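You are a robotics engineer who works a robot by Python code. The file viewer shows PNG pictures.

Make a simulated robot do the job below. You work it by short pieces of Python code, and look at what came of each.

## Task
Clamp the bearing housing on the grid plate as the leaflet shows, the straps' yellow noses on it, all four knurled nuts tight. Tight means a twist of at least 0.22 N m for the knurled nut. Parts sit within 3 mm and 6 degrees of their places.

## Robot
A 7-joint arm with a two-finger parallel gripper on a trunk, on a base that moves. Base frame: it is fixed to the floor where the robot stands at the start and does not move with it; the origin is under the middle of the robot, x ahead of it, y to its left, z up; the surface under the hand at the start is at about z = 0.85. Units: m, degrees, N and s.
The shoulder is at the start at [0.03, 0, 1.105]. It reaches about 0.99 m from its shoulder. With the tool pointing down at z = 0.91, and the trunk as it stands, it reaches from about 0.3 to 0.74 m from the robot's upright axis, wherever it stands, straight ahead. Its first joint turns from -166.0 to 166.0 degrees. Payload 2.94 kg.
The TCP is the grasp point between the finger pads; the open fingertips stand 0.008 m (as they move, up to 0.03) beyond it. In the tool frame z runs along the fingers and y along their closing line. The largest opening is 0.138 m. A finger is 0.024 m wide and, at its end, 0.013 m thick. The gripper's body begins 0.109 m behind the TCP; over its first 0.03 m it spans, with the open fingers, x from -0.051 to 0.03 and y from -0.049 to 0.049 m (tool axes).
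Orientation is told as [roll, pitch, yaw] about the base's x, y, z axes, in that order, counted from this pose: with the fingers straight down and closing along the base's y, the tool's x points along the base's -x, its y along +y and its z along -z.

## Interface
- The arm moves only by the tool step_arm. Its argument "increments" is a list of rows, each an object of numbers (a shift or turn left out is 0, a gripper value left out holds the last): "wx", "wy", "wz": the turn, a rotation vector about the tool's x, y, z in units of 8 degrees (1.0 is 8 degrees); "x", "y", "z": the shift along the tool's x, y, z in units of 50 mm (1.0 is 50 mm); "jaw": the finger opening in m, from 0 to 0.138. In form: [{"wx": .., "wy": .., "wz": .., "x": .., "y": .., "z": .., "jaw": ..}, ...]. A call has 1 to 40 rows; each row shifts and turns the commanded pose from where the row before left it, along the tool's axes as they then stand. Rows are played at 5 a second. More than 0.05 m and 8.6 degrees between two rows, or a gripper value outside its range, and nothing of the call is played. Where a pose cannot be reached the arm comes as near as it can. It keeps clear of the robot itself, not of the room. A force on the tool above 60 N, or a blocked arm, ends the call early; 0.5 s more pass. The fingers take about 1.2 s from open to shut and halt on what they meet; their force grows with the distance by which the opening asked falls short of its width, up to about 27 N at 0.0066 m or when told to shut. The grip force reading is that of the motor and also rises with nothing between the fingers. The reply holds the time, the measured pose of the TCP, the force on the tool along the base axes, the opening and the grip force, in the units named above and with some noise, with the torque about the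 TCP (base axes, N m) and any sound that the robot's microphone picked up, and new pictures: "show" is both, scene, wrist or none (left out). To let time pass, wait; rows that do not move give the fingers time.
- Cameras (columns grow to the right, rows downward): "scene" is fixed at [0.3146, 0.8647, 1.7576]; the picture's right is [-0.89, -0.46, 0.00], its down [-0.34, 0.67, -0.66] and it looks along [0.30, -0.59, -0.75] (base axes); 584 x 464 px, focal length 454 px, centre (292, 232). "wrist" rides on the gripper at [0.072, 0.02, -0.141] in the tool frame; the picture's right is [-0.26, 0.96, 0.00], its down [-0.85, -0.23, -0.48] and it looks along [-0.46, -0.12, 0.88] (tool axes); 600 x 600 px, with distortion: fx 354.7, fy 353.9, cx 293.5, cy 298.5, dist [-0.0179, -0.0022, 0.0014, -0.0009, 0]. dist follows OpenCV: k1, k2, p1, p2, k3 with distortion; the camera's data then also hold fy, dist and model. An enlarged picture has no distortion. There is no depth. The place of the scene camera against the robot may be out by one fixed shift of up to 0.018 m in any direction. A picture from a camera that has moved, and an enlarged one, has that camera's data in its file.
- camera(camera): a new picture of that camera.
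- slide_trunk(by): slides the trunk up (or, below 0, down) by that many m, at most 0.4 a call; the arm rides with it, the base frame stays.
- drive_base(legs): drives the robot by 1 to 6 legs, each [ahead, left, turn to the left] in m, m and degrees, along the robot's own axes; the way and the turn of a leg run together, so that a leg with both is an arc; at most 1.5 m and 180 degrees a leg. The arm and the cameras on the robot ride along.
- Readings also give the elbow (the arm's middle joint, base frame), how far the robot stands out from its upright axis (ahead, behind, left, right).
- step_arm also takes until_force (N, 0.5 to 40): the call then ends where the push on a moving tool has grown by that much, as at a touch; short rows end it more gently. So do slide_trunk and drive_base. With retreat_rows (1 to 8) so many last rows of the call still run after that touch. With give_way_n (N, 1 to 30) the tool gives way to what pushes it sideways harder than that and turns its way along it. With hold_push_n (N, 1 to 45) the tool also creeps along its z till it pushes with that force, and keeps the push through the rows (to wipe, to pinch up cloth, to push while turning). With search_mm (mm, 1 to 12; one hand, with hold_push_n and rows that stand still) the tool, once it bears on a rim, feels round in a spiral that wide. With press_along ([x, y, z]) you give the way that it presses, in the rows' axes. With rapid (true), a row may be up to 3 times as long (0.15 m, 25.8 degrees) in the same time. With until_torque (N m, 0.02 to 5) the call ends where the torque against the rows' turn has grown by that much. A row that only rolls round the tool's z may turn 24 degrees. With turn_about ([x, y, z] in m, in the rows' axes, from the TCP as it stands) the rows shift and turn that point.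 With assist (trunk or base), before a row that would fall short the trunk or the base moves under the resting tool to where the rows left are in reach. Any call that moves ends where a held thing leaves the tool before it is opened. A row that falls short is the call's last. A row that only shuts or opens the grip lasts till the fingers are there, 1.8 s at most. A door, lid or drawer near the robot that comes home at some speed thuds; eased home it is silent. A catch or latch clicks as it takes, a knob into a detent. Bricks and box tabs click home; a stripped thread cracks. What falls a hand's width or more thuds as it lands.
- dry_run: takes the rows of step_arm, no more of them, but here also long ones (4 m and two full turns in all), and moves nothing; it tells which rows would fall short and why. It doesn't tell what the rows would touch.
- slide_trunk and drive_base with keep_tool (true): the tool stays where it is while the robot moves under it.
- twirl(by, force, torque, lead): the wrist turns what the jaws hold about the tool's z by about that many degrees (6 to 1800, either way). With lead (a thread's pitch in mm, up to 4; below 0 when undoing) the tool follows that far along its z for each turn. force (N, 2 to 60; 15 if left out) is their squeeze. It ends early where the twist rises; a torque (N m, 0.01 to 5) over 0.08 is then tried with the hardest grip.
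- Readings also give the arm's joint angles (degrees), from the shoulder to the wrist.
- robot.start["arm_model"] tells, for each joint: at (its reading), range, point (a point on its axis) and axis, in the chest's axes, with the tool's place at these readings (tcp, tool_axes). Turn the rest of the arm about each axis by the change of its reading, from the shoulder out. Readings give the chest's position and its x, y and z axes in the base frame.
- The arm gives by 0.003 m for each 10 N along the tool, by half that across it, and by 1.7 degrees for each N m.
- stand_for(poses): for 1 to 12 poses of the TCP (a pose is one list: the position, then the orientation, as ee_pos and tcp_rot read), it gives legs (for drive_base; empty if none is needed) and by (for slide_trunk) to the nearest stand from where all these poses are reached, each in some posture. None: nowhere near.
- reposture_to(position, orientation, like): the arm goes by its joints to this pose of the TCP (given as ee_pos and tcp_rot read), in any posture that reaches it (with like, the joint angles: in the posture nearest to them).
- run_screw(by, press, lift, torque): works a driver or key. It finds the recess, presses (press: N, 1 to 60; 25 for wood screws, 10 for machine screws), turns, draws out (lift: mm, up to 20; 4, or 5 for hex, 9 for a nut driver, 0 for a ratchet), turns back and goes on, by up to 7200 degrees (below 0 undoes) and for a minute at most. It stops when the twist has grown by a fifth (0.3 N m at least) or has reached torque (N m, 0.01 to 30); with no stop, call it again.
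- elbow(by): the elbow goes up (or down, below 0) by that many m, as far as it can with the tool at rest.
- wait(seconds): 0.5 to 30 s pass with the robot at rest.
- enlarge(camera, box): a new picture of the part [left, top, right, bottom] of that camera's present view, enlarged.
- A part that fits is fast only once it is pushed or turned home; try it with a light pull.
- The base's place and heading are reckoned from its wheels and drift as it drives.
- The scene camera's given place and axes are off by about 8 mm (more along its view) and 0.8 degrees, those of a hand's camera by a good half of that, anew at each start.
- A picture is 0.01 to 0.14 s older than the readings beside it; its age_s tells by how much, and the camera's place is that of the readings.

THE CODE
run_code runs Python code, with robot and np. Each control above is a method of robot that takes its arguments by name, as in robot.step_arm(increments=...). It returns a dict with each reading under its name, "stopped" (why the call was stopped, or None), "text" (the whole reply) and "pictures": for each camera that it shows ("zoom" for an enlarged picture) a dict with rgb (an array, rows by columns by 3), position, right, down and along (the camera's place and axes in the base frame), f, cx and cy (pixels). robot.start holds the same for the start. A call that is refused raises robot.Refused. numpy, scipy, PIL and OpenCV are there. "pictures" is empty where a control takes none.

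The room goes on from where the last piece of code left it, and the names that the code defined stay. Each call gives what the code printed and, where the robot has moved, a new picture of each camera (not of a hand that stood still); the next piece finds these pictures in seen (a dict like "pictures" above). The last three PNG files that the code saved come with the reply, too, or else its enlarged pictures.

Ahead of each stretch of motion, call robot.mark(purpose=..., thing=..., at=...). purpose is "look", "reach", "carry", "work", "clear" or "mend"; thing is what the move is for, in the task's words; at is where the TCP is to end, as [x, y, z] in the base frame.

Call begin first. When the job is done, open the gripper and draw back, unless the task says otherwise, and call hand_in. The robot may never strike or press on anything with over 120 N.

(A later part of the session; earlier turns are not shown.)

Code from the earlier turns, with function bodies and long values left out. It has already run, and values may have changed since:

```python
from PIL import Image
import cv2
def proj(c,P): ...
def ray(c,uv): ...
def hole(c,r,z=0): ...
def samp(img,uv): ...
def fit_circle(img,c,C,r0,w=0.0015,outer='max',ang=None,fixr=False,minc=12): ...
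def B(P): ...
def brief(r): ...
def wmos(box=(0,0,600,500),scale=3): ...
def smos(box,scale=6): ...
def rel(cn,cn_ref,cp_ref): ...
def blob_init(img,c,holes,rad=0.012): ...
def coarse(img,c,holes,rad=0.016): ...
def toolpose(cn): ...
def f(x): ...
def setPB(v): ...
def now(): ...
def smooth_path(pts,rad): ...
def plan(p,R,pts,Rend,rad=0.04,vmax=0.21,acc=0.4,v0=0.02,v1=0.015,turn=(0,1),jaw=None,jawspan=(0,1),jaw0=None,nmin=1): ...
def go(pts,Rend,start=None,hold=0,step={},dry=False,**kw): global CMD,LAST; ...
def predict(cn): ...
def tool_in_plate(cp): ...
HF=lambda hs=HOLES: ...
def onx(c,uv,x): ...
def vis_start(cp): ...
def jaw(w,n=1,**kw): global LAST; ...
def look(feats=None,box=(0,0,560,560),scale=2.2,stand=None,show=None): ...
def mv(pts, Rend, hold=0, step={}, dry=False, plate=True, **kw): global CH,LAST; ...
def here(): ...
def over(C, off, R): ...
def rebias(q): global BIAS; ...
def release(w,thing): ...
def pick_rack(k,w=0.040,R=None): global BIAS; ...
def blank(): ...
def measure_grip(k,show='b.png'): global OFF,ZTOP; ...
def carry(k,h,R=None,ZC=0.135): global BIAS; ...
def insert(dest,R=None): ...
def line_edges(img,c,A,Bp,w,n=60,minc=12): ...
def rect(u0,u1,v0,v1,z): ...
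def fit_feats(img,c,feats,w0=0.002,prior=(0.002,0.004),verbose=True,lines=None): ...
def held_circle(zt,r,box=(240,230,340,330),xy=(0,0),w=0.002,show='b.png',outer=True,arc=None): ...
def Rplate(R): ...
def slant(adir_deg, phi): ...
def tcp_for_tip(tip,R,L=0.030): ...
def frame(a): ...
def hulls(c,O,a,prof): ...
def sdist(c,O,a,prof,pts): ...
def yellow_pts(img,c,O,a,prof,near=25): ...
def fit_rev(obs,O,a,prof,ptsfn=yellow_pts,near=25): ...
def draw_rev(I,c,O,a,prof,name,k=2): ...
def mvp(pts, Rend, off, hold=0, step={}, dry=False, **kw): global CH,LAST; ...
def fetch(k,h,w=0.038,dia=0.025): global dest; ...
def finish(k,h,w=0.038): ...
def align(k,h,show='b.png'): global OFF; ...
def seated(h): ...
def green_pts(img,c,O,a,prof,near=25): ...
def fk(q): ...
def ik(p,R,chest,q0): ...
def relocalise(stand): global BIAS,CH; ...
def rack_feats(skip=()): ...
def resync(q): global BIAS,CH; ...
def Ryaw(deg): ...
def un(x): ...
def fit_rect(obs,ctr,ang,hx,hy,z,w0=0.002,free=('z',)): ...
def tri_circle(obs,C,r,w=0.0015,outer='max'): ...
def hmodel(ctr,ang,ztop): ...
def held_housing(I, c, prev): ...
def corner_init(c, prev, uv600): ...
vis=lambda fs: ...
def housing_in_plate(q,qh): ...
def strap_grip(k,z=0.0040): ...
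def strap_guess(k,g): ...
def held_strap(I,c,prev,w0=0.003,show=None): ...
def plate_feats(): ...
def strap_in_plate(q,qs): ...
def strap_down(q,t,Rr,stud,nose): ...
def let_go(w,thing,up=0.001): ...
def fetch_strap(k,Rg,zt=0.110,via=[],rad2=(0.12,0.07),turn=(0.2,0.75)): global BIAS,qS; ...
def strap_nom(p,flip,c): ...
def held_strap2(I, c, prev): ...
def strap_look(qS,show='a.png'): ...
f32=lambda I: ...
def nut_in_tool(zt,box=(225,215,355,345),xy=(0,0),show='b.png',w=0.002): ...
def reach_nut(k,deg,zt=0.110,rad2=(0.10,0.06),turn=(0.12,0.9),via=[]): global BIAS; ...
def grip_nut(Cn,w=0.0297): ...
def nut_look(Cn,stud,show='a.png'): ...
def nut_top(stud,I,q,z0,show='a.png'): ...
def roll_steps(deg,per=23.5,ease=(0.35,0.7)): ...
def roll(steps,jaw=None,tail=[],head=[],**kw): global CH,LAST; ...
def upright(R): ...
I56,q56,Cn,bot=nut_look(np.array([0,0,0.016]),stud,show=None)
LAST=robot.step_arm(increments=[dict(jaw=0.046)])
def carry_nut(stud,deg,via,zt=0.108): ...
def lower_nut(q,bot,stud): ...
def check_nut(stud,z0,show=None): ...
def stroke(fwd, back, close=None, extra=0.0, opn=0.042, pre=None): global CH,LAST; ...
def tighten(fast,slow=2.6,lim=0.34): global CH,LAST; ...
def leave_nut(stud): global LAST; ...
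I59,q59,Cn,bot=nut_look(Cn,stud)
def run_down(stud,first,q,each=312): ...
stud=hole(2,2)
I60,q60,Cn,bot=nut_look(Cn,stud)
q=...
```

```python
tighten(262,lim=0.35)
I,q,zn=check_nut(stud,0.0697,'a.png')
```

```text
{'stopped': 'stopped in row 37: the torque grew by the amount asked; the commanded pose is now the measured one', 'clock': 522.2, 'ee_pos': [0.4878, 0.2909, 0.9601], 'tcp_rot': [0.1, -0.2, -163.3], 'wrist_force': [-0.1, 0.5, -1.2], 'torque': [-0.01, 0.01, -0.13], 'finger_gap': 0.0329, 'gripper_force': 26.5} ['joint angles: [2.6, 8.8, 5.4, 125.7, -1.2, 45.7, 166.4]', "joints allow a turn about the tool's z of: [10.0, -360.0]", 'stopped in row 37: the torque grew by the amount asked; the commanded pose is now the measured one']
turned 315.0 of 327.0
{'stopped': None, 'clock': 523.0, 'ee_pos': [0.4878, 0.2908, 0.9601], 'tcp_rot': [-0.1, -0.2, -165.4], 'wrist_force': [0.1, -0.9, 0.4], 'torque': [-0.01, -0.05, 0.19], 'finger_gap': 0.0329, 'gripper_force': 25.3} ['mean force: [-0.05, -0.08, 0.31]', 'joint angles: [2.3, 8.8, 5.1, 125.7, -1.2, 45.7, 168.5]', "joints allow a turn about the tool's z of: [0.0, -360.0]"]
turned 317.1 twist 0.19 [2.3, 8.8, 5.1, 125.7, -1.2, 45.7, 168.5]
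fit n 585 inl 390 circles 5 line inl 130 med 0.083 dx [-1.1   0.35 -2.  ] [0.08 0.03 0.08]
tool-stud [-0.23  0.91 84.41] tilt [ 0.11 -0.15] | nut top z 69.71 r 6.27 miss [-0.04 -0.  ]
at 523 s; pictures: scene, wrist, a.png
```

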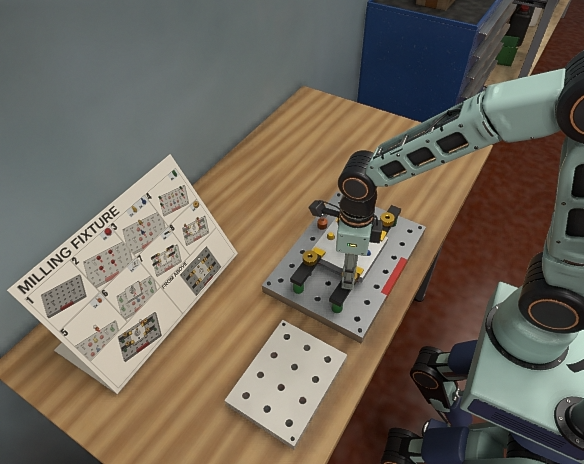

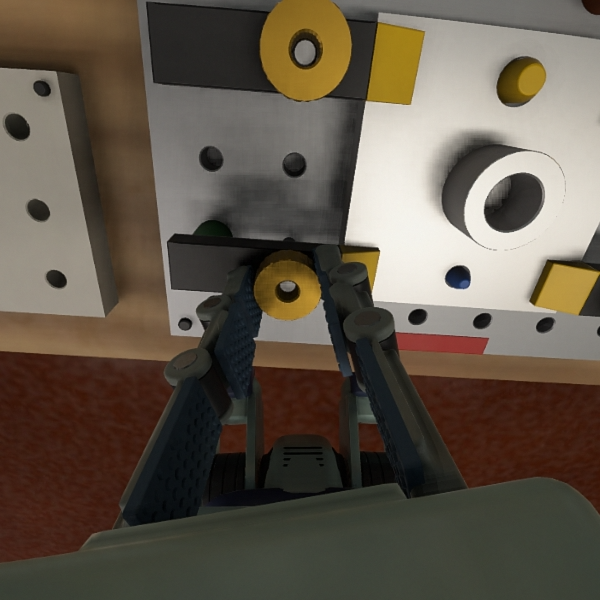

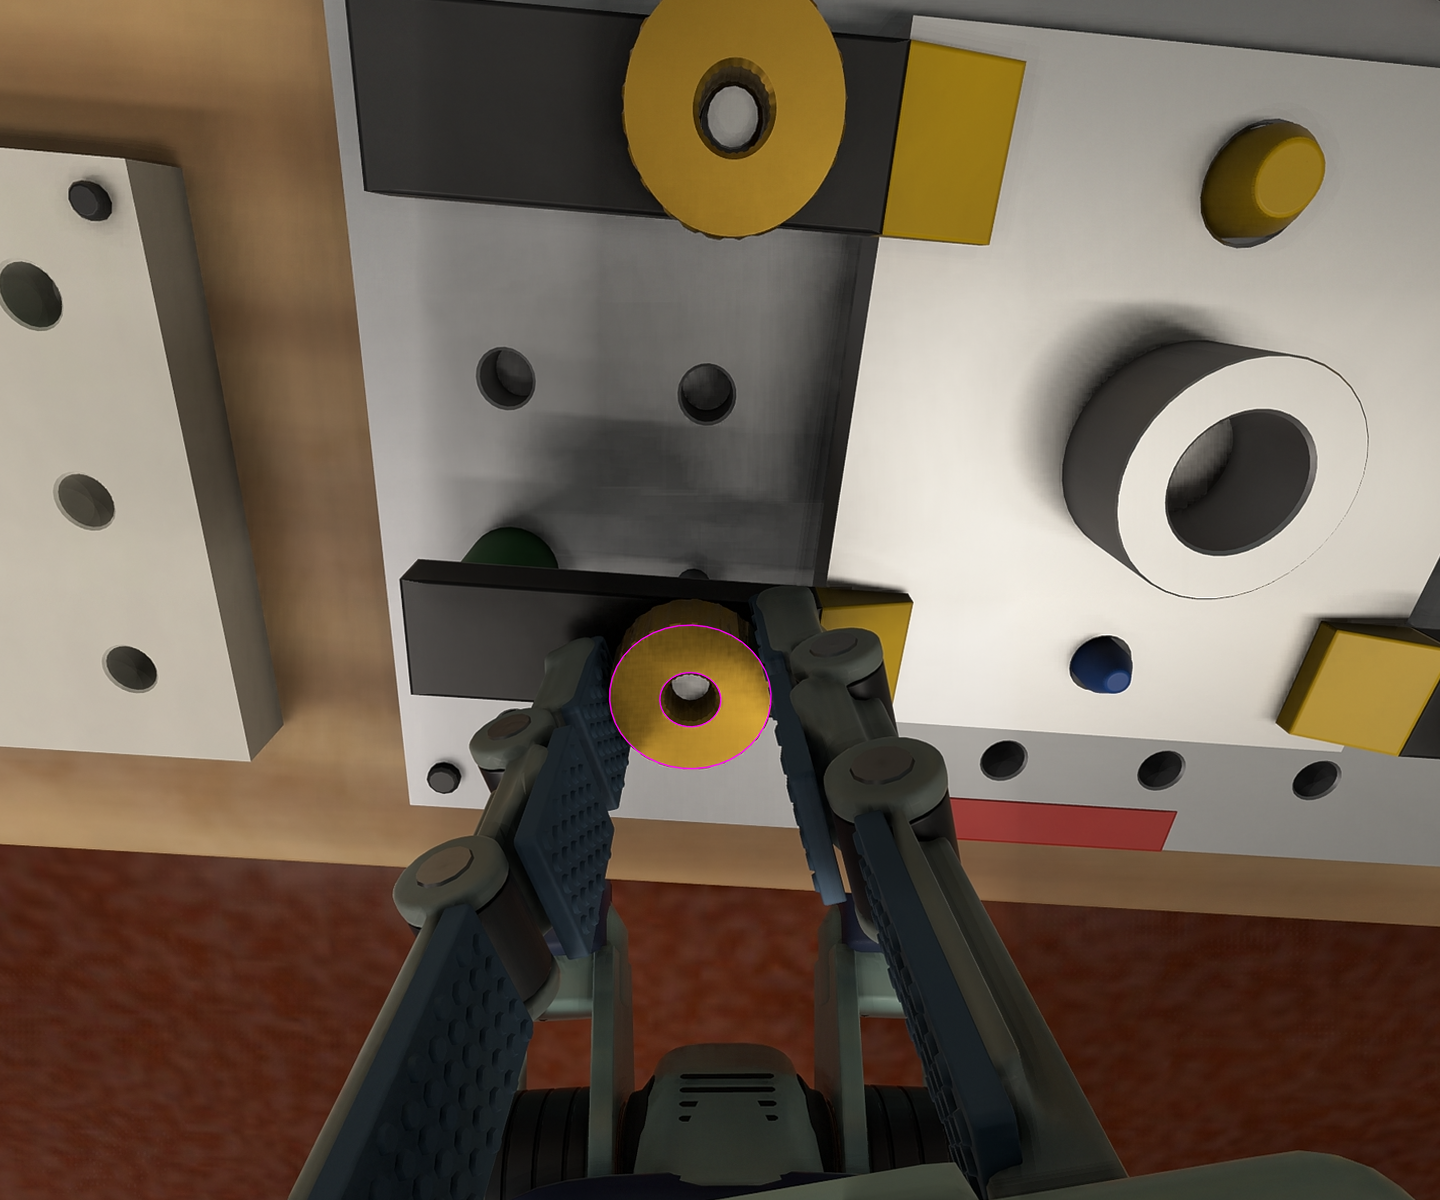

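```python
t=robot.dry_run(increments=[dict(wz=1.5/8)]*2)['text']; print(t)
if 'every row is in reach' in t:
    y0=LAST['tcp_rot'][2]; n0=nut_in_tool(0.0147,xy=(-0.0009,0),show='a.png')
    roll([1.5,1.5],tail=[dict(x=0)]*2)
    print('turned',(y0-LAST['tcp_rot'][2])%360,'twist',LAST['torque'][2],LAST['joint angles'])
    n0=nut_in_tool(0.0147,xy=(-0.0009,0),show='b.png')
```

```text
every row is in reach
nut top in tool [-0.98 -0.19 14.93] res 0.027 48 | bore [-0.97 -0.18 14.93] 6.29
{'stopped': None, 'clock': 523.9, 'ee_pos': [0.4878, 0.2908, 0.9601], 'tcp_rot': [0.0, -0.2, -168.3], 'wrist_force': [-0.5, -0.7, 0.7], 'torque': [-0.08, -0.06, 0.37], 'finger_gap': 0.0329, 'gripper_force': 26.1} ['mean force: [-0.15, -0.5, 0.14]', 'joint angles: [2.0, 8.8, 4.8, 125.7, -1.1, 45.7, 171.4]', "joints allow a turn about the tool's z of: [0.0, -360.0]"]
turned 2.9000000000000057 twist 0.37 [2.0, 8.8, 4.8, 125.7, -1.1, 45.7, 171.4]
nut top in tool [-0.94 -0.19 14.88] res 0.04 48 | bore [-0.95 -0.17 14.88] 6.29
at 524 s; pictures: scene, wrist, a.png, b.png
```

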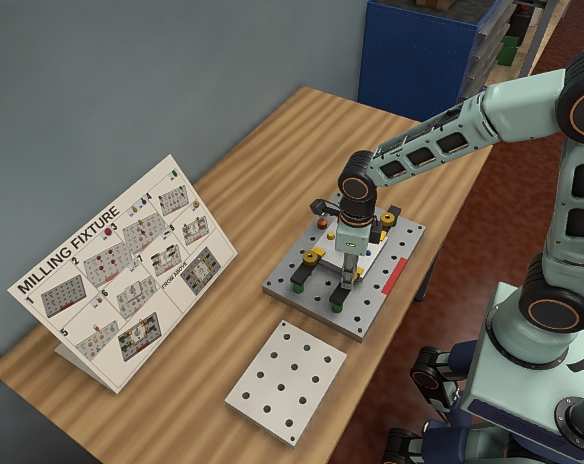

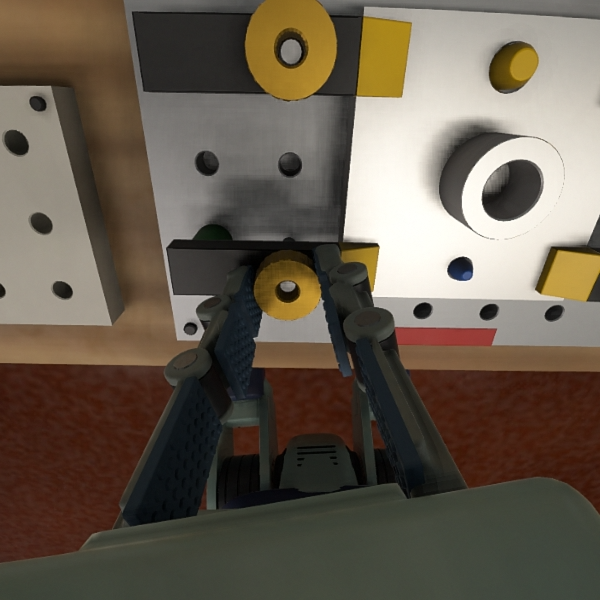

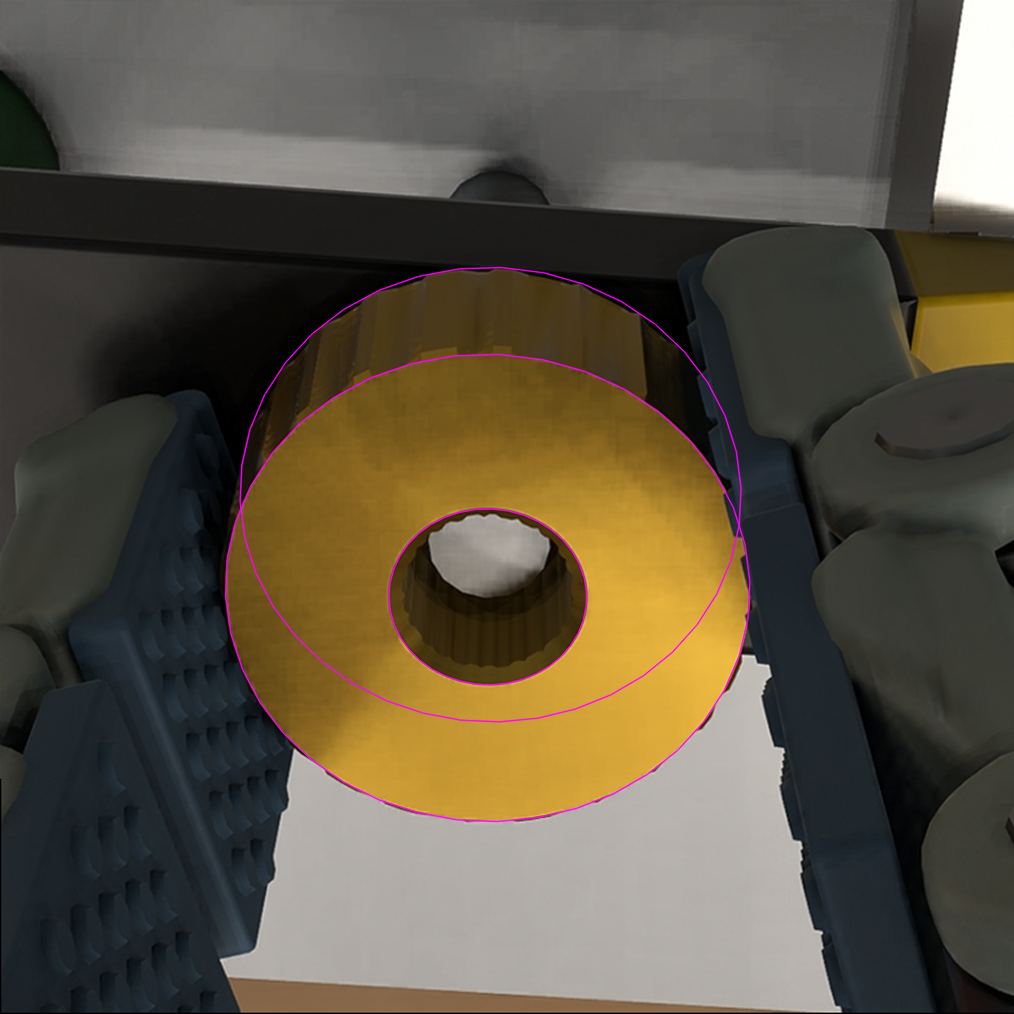

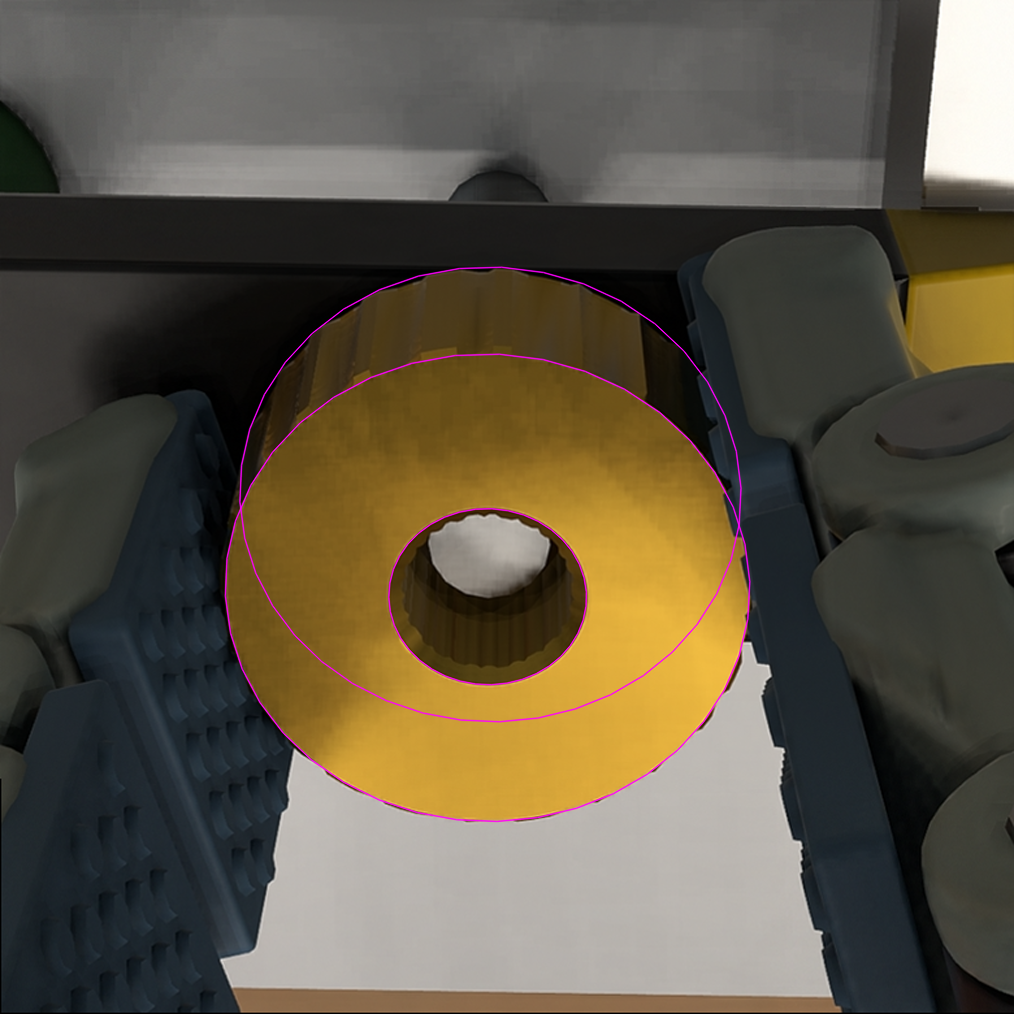

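```python
robot.mark(purpose='clear',thing='knurled nut',at=B([-0.10,-0.05,0.22]).tolist())
LAST=robot.step_arm(increments=[dict(jaw=0.050)]); brief(LAST)
I61,q61,zn=check_nut(stud,0.0697); resync(q61)
h=here()
mv([[h[0],h[1],0.22]],Ryaw(-150),turn=(0.3,1),jaw=0.09,jawspan=(0.5,1),hold=1)
I62,c62,_=wmos((0,0,600,500),3.5)
q62=fit_feats(I62,predict(c62),plate_feats()+rack_feats(),w0=0.0025)
Is_,cs_=smos((245,180,440,345),6); Image.fromarray(Is_).save('b.png')
Image.fromarray(cv2.resize(I62,None,fx=0.7,fy=0.7,interpolation=cv2.INTER_AREA)).save('a.png')
obs=[(f32(I62),q62),(f32(Is_),cs_)]
print('housing'); fit_rect(obs,(0,0),0,0.07,0.07,0.036)
for s_,sg in (((2,2),-1),((2,4),-1),((6,2),1),((6,4),1)):
    S=hole(*s_); print('strap',s_); fit_rect(obs,(S[0]+sg*0.018,S[1]),0,0.046,0.014,0.050,w0=0.0012)
    tri_circle(obs,S+[0,0,0.0698],0.00627,0.001,outer=True)
```

```text
{'stopped': None, 'clock': 524.7, 'ee_pos': [0.4878, 0.2908, 0.9601], 'tcp_rot': [0.0, -0.2, -168.9], 'wrist_force': [-0.4, 0.4, 0.4], 'torque': [0.0, -0.01, 0.0], 'finger_gap': 0.05, 'gripper_force': 0.0} ['mean force: [0.1, -0.17, 0.3]', 'joint angles: [1.9, 8.8, 4.7, 125.7, -1.1, 45.7, 171.9]', "joints allow a turn about the tool's z of: [0.0, -360.0]"]
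fit n 600 inl 375 circles 5 line inl 122 med 0.095 dx [-0.83  0.13 -0.74] [-0.14 -0.02  0.07]
tool-stud [-0.09  0.98 84.44] tilt [ 0.05 -0.21] | nut top z 69.65 r 6.28 miss [ 0.05 -0.  ]
{'stopped': None, 'clock': 529.0, 'ee_pos': [0.4864, 0.2911, 1.0961], 'tcp_rot': [0.1, 0.0, -155.1], 'wrist_force': [-0.6, -0.4, -0.6], 'torque': [-0.02, -0.01, -0.02], 'finger_gap': 0.09, 'gripper_force': 0.2} ['joint angles: [-90.5, 19.8, -102.1, 113.0, 20.2, 72.4, 135.9]', "joints allow a turn about the tool's z of: [80.0, 0.0]"]
  rows 7 meas-cmd mm [-0.48 -0.61  0.72] deg [-0.12  0.08 -0.02] plate [-99.4 -49.4 220.7]
fit n 1374 inl 995 circles 14 line inl 255 med 0.068 dx [-1.12  0.12 -0.93] [ 0.01 -0.02  0.02]
housing
rect [ 0.58 -0.03] -0.19 [70.08 70.03 35.65] med 0.043 384
strap (2, 2)
rect [-118.05  -49.61] -0.04 [45.84 13.69 50.59] med 0.054 422
circle [-100.01  -49.99   69.66] [np.float64(6.25), np.float64(6.28)] 0.02
strap (2, 4)
rect [-117.45   49.84] 0.14 [45.84 14.01 50.6 ] med 0.107 444
circle [-100.01   49.99   69.71] [np.float64(6.28), np.float64(6.26)] 0.03
strap (6, 2)
rect [117.19 -49.2 ] -0.05 [45.95 13.68 50.51] med 0.109 452
circle [ 99.96 -49.99  69.72] [np.float64(6.27), np.float64(6.28)] 0.01
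strap (6, 4)
rect [118.99  49.54] 0.06 [46.34 14.15 49.42] med 0.068 288
circle [103.46  50.22  65.47] [np.float64(6.3), np.float64(6.35)] 0.28
at 529 s; pictures: scene, wrist, b.png, a.png
```

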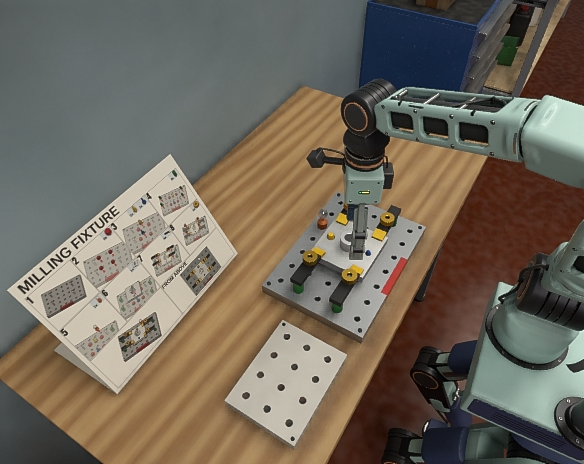

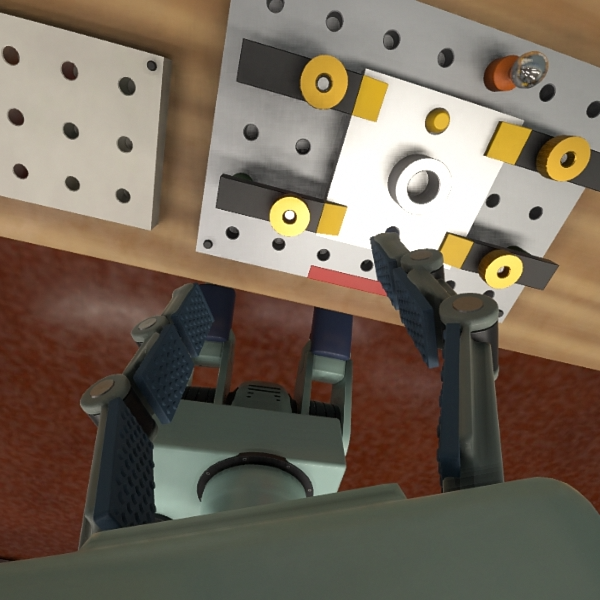

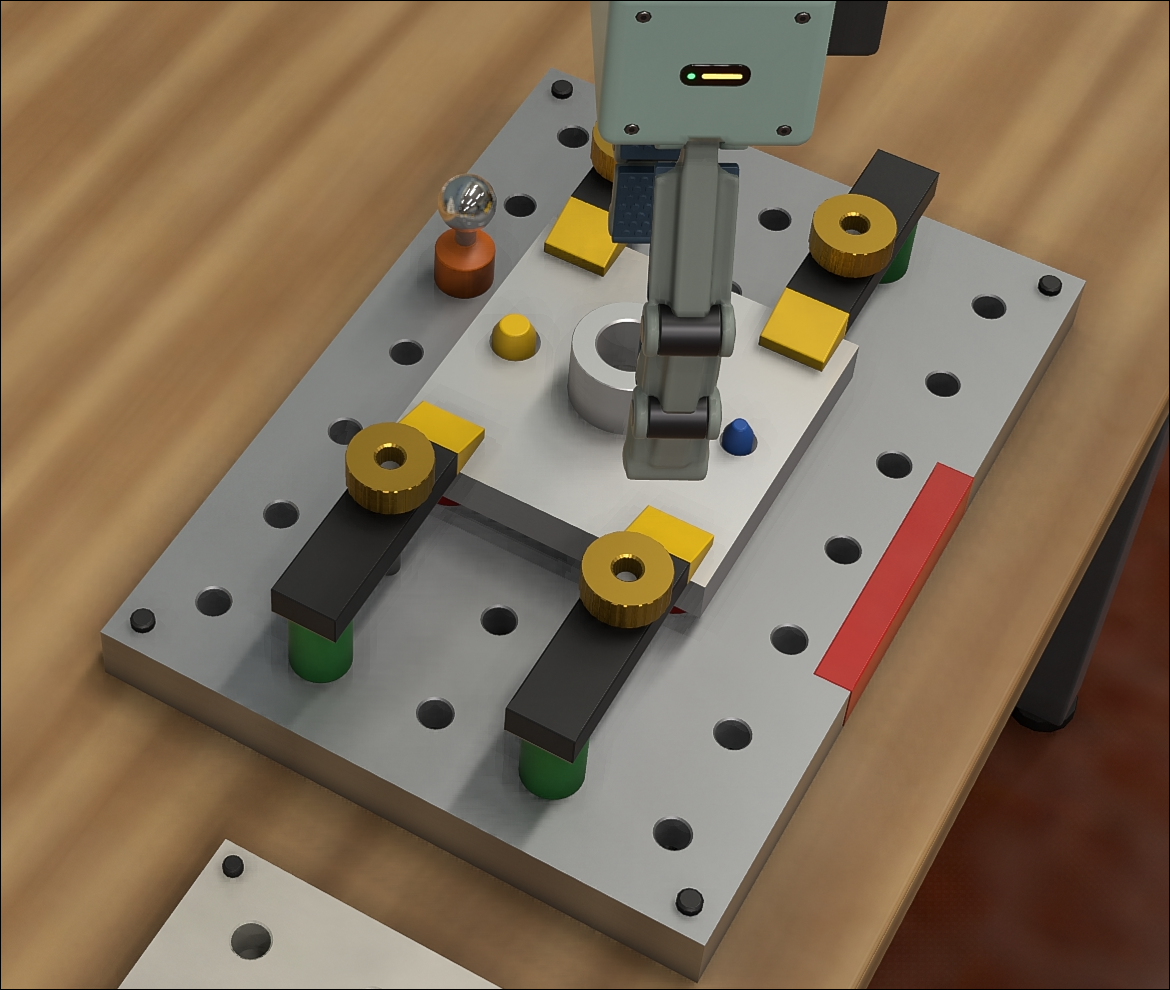

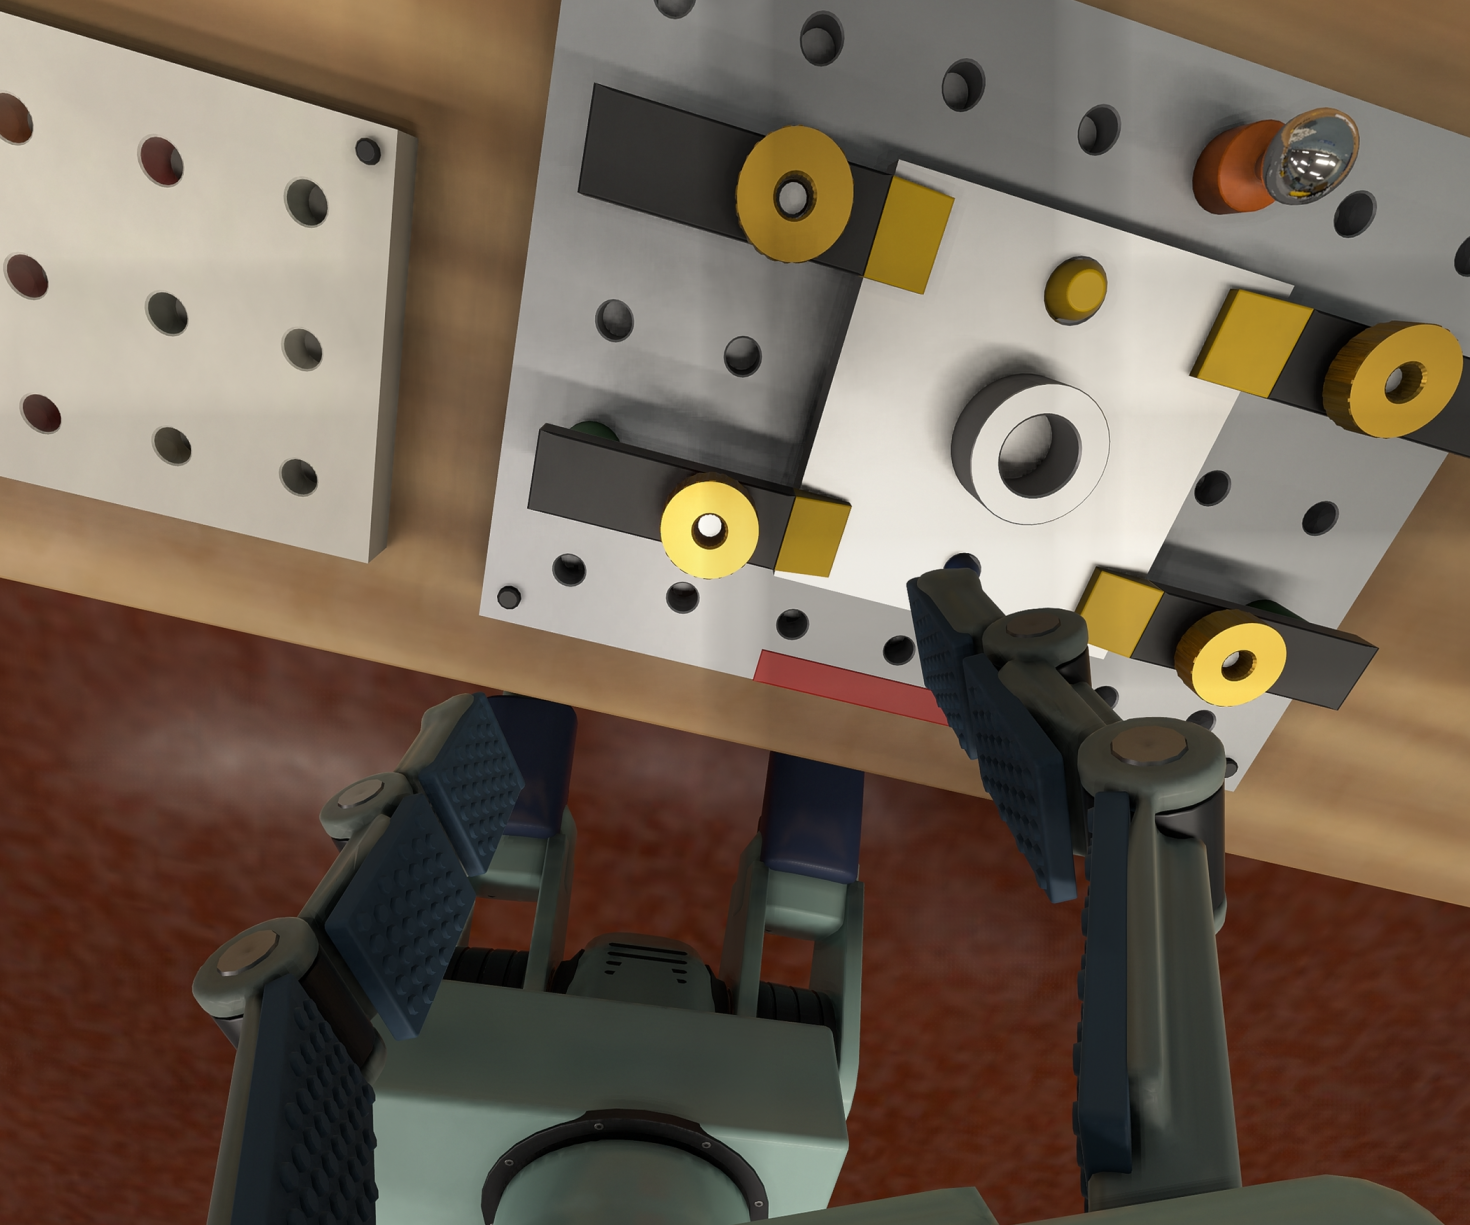

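```python
def zoomw(S,half=32):
    c0=dict(q62,f=354.7,cx=293.5,cy=298.5); uv=proj(c0,S+[0,0,0.0697]); x0=int(np.clip(uv[0]-half,0,600-2*half)); y0=int(np.clip(uv[1]-half,0,600))
    I,c,_=wmos((x0,y0,x0+2*half,y0+2*half),9); return I,dict(c,p=q62['p'],R=q62['R'])
def rim(I,c,S):
    I=f32(I); C=S+[0,0,0.0697]; a=fit_circle(I,c,C,0.00627,0.001,outer=True,minc=6); C2=a[0]
    d=ray(c,proj(c,C2)); t=np.dot((S-c['p'])[:2],d[:2])/np.dot(d[:2],d[:2]); z=(c['p']+d*t)[2]
    th=np.radians(np.arange(0,360,0.5)); rr=np.linspace(0.0155,0.018,80)
    P=C2+np.stack([np.cos(th)[:,None]*rr,np.sin(th)[:,None]*rr,0*th[:,None]*rr],-1)
    return np.nan_to_num(samp(I,proj(c,P))),z,np.degrees(np.arctan2(*(C2-c['p'])[1::-1]))%360
rowsI=[]
for s_,vs in (((2,4),[(I56,q56),(I60,q60),(I61,q61)]),((6,4),[(I59,q59)]),((6,2),[])):
    S=hole(*s_)
    for I_,c_ in vs+[zoomw(S)]:
        v,z,far=rim(I_,c_,S); print(s_,'z',round(z*1e3,2),'far side',round(far))
        rowsI.append(cv2.resize(np.clip(v.transpose(1,0,2),0,255).astype(np.uint8),(1440,110)))
        rowsI.append(np.full((4,1440,3),255,np.uint8))
Image.fromarray(np.vstack(rowsI)).save('a.png')
```

```text
(2, 4) z 69.7 far side 255
(2, 4) z 69.81 far side 124
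(2, 4) z 70.41 far side 95
(2, 4) z 69.69 far side 51
(6, 4) z 69.83 far side 113
(6, 4) z 69.72 far side 6
(6, 2) z 69.73 far side 340
at 529 s; pictures: a.png
```

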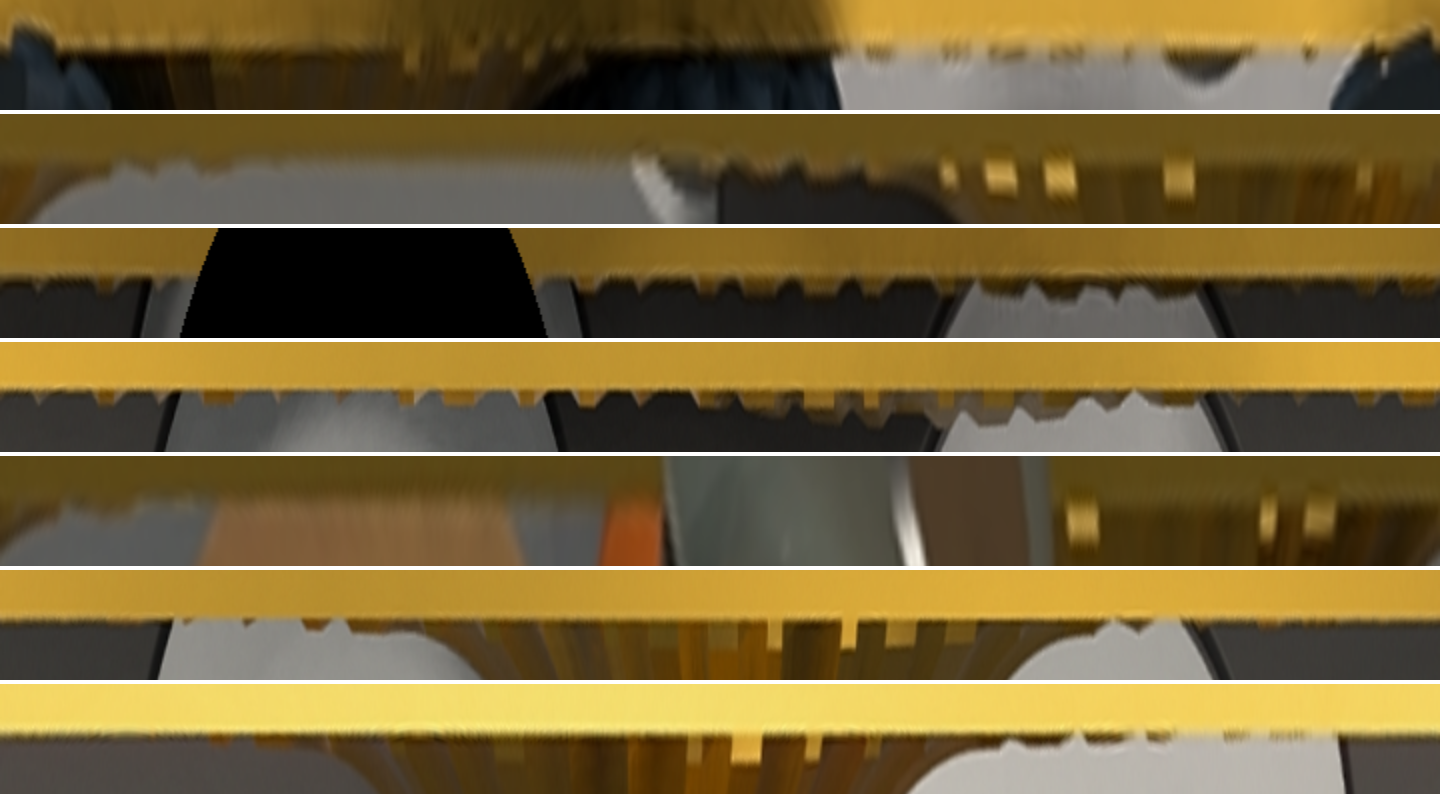

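Request:
hand_in()

```text
Handed in.
```

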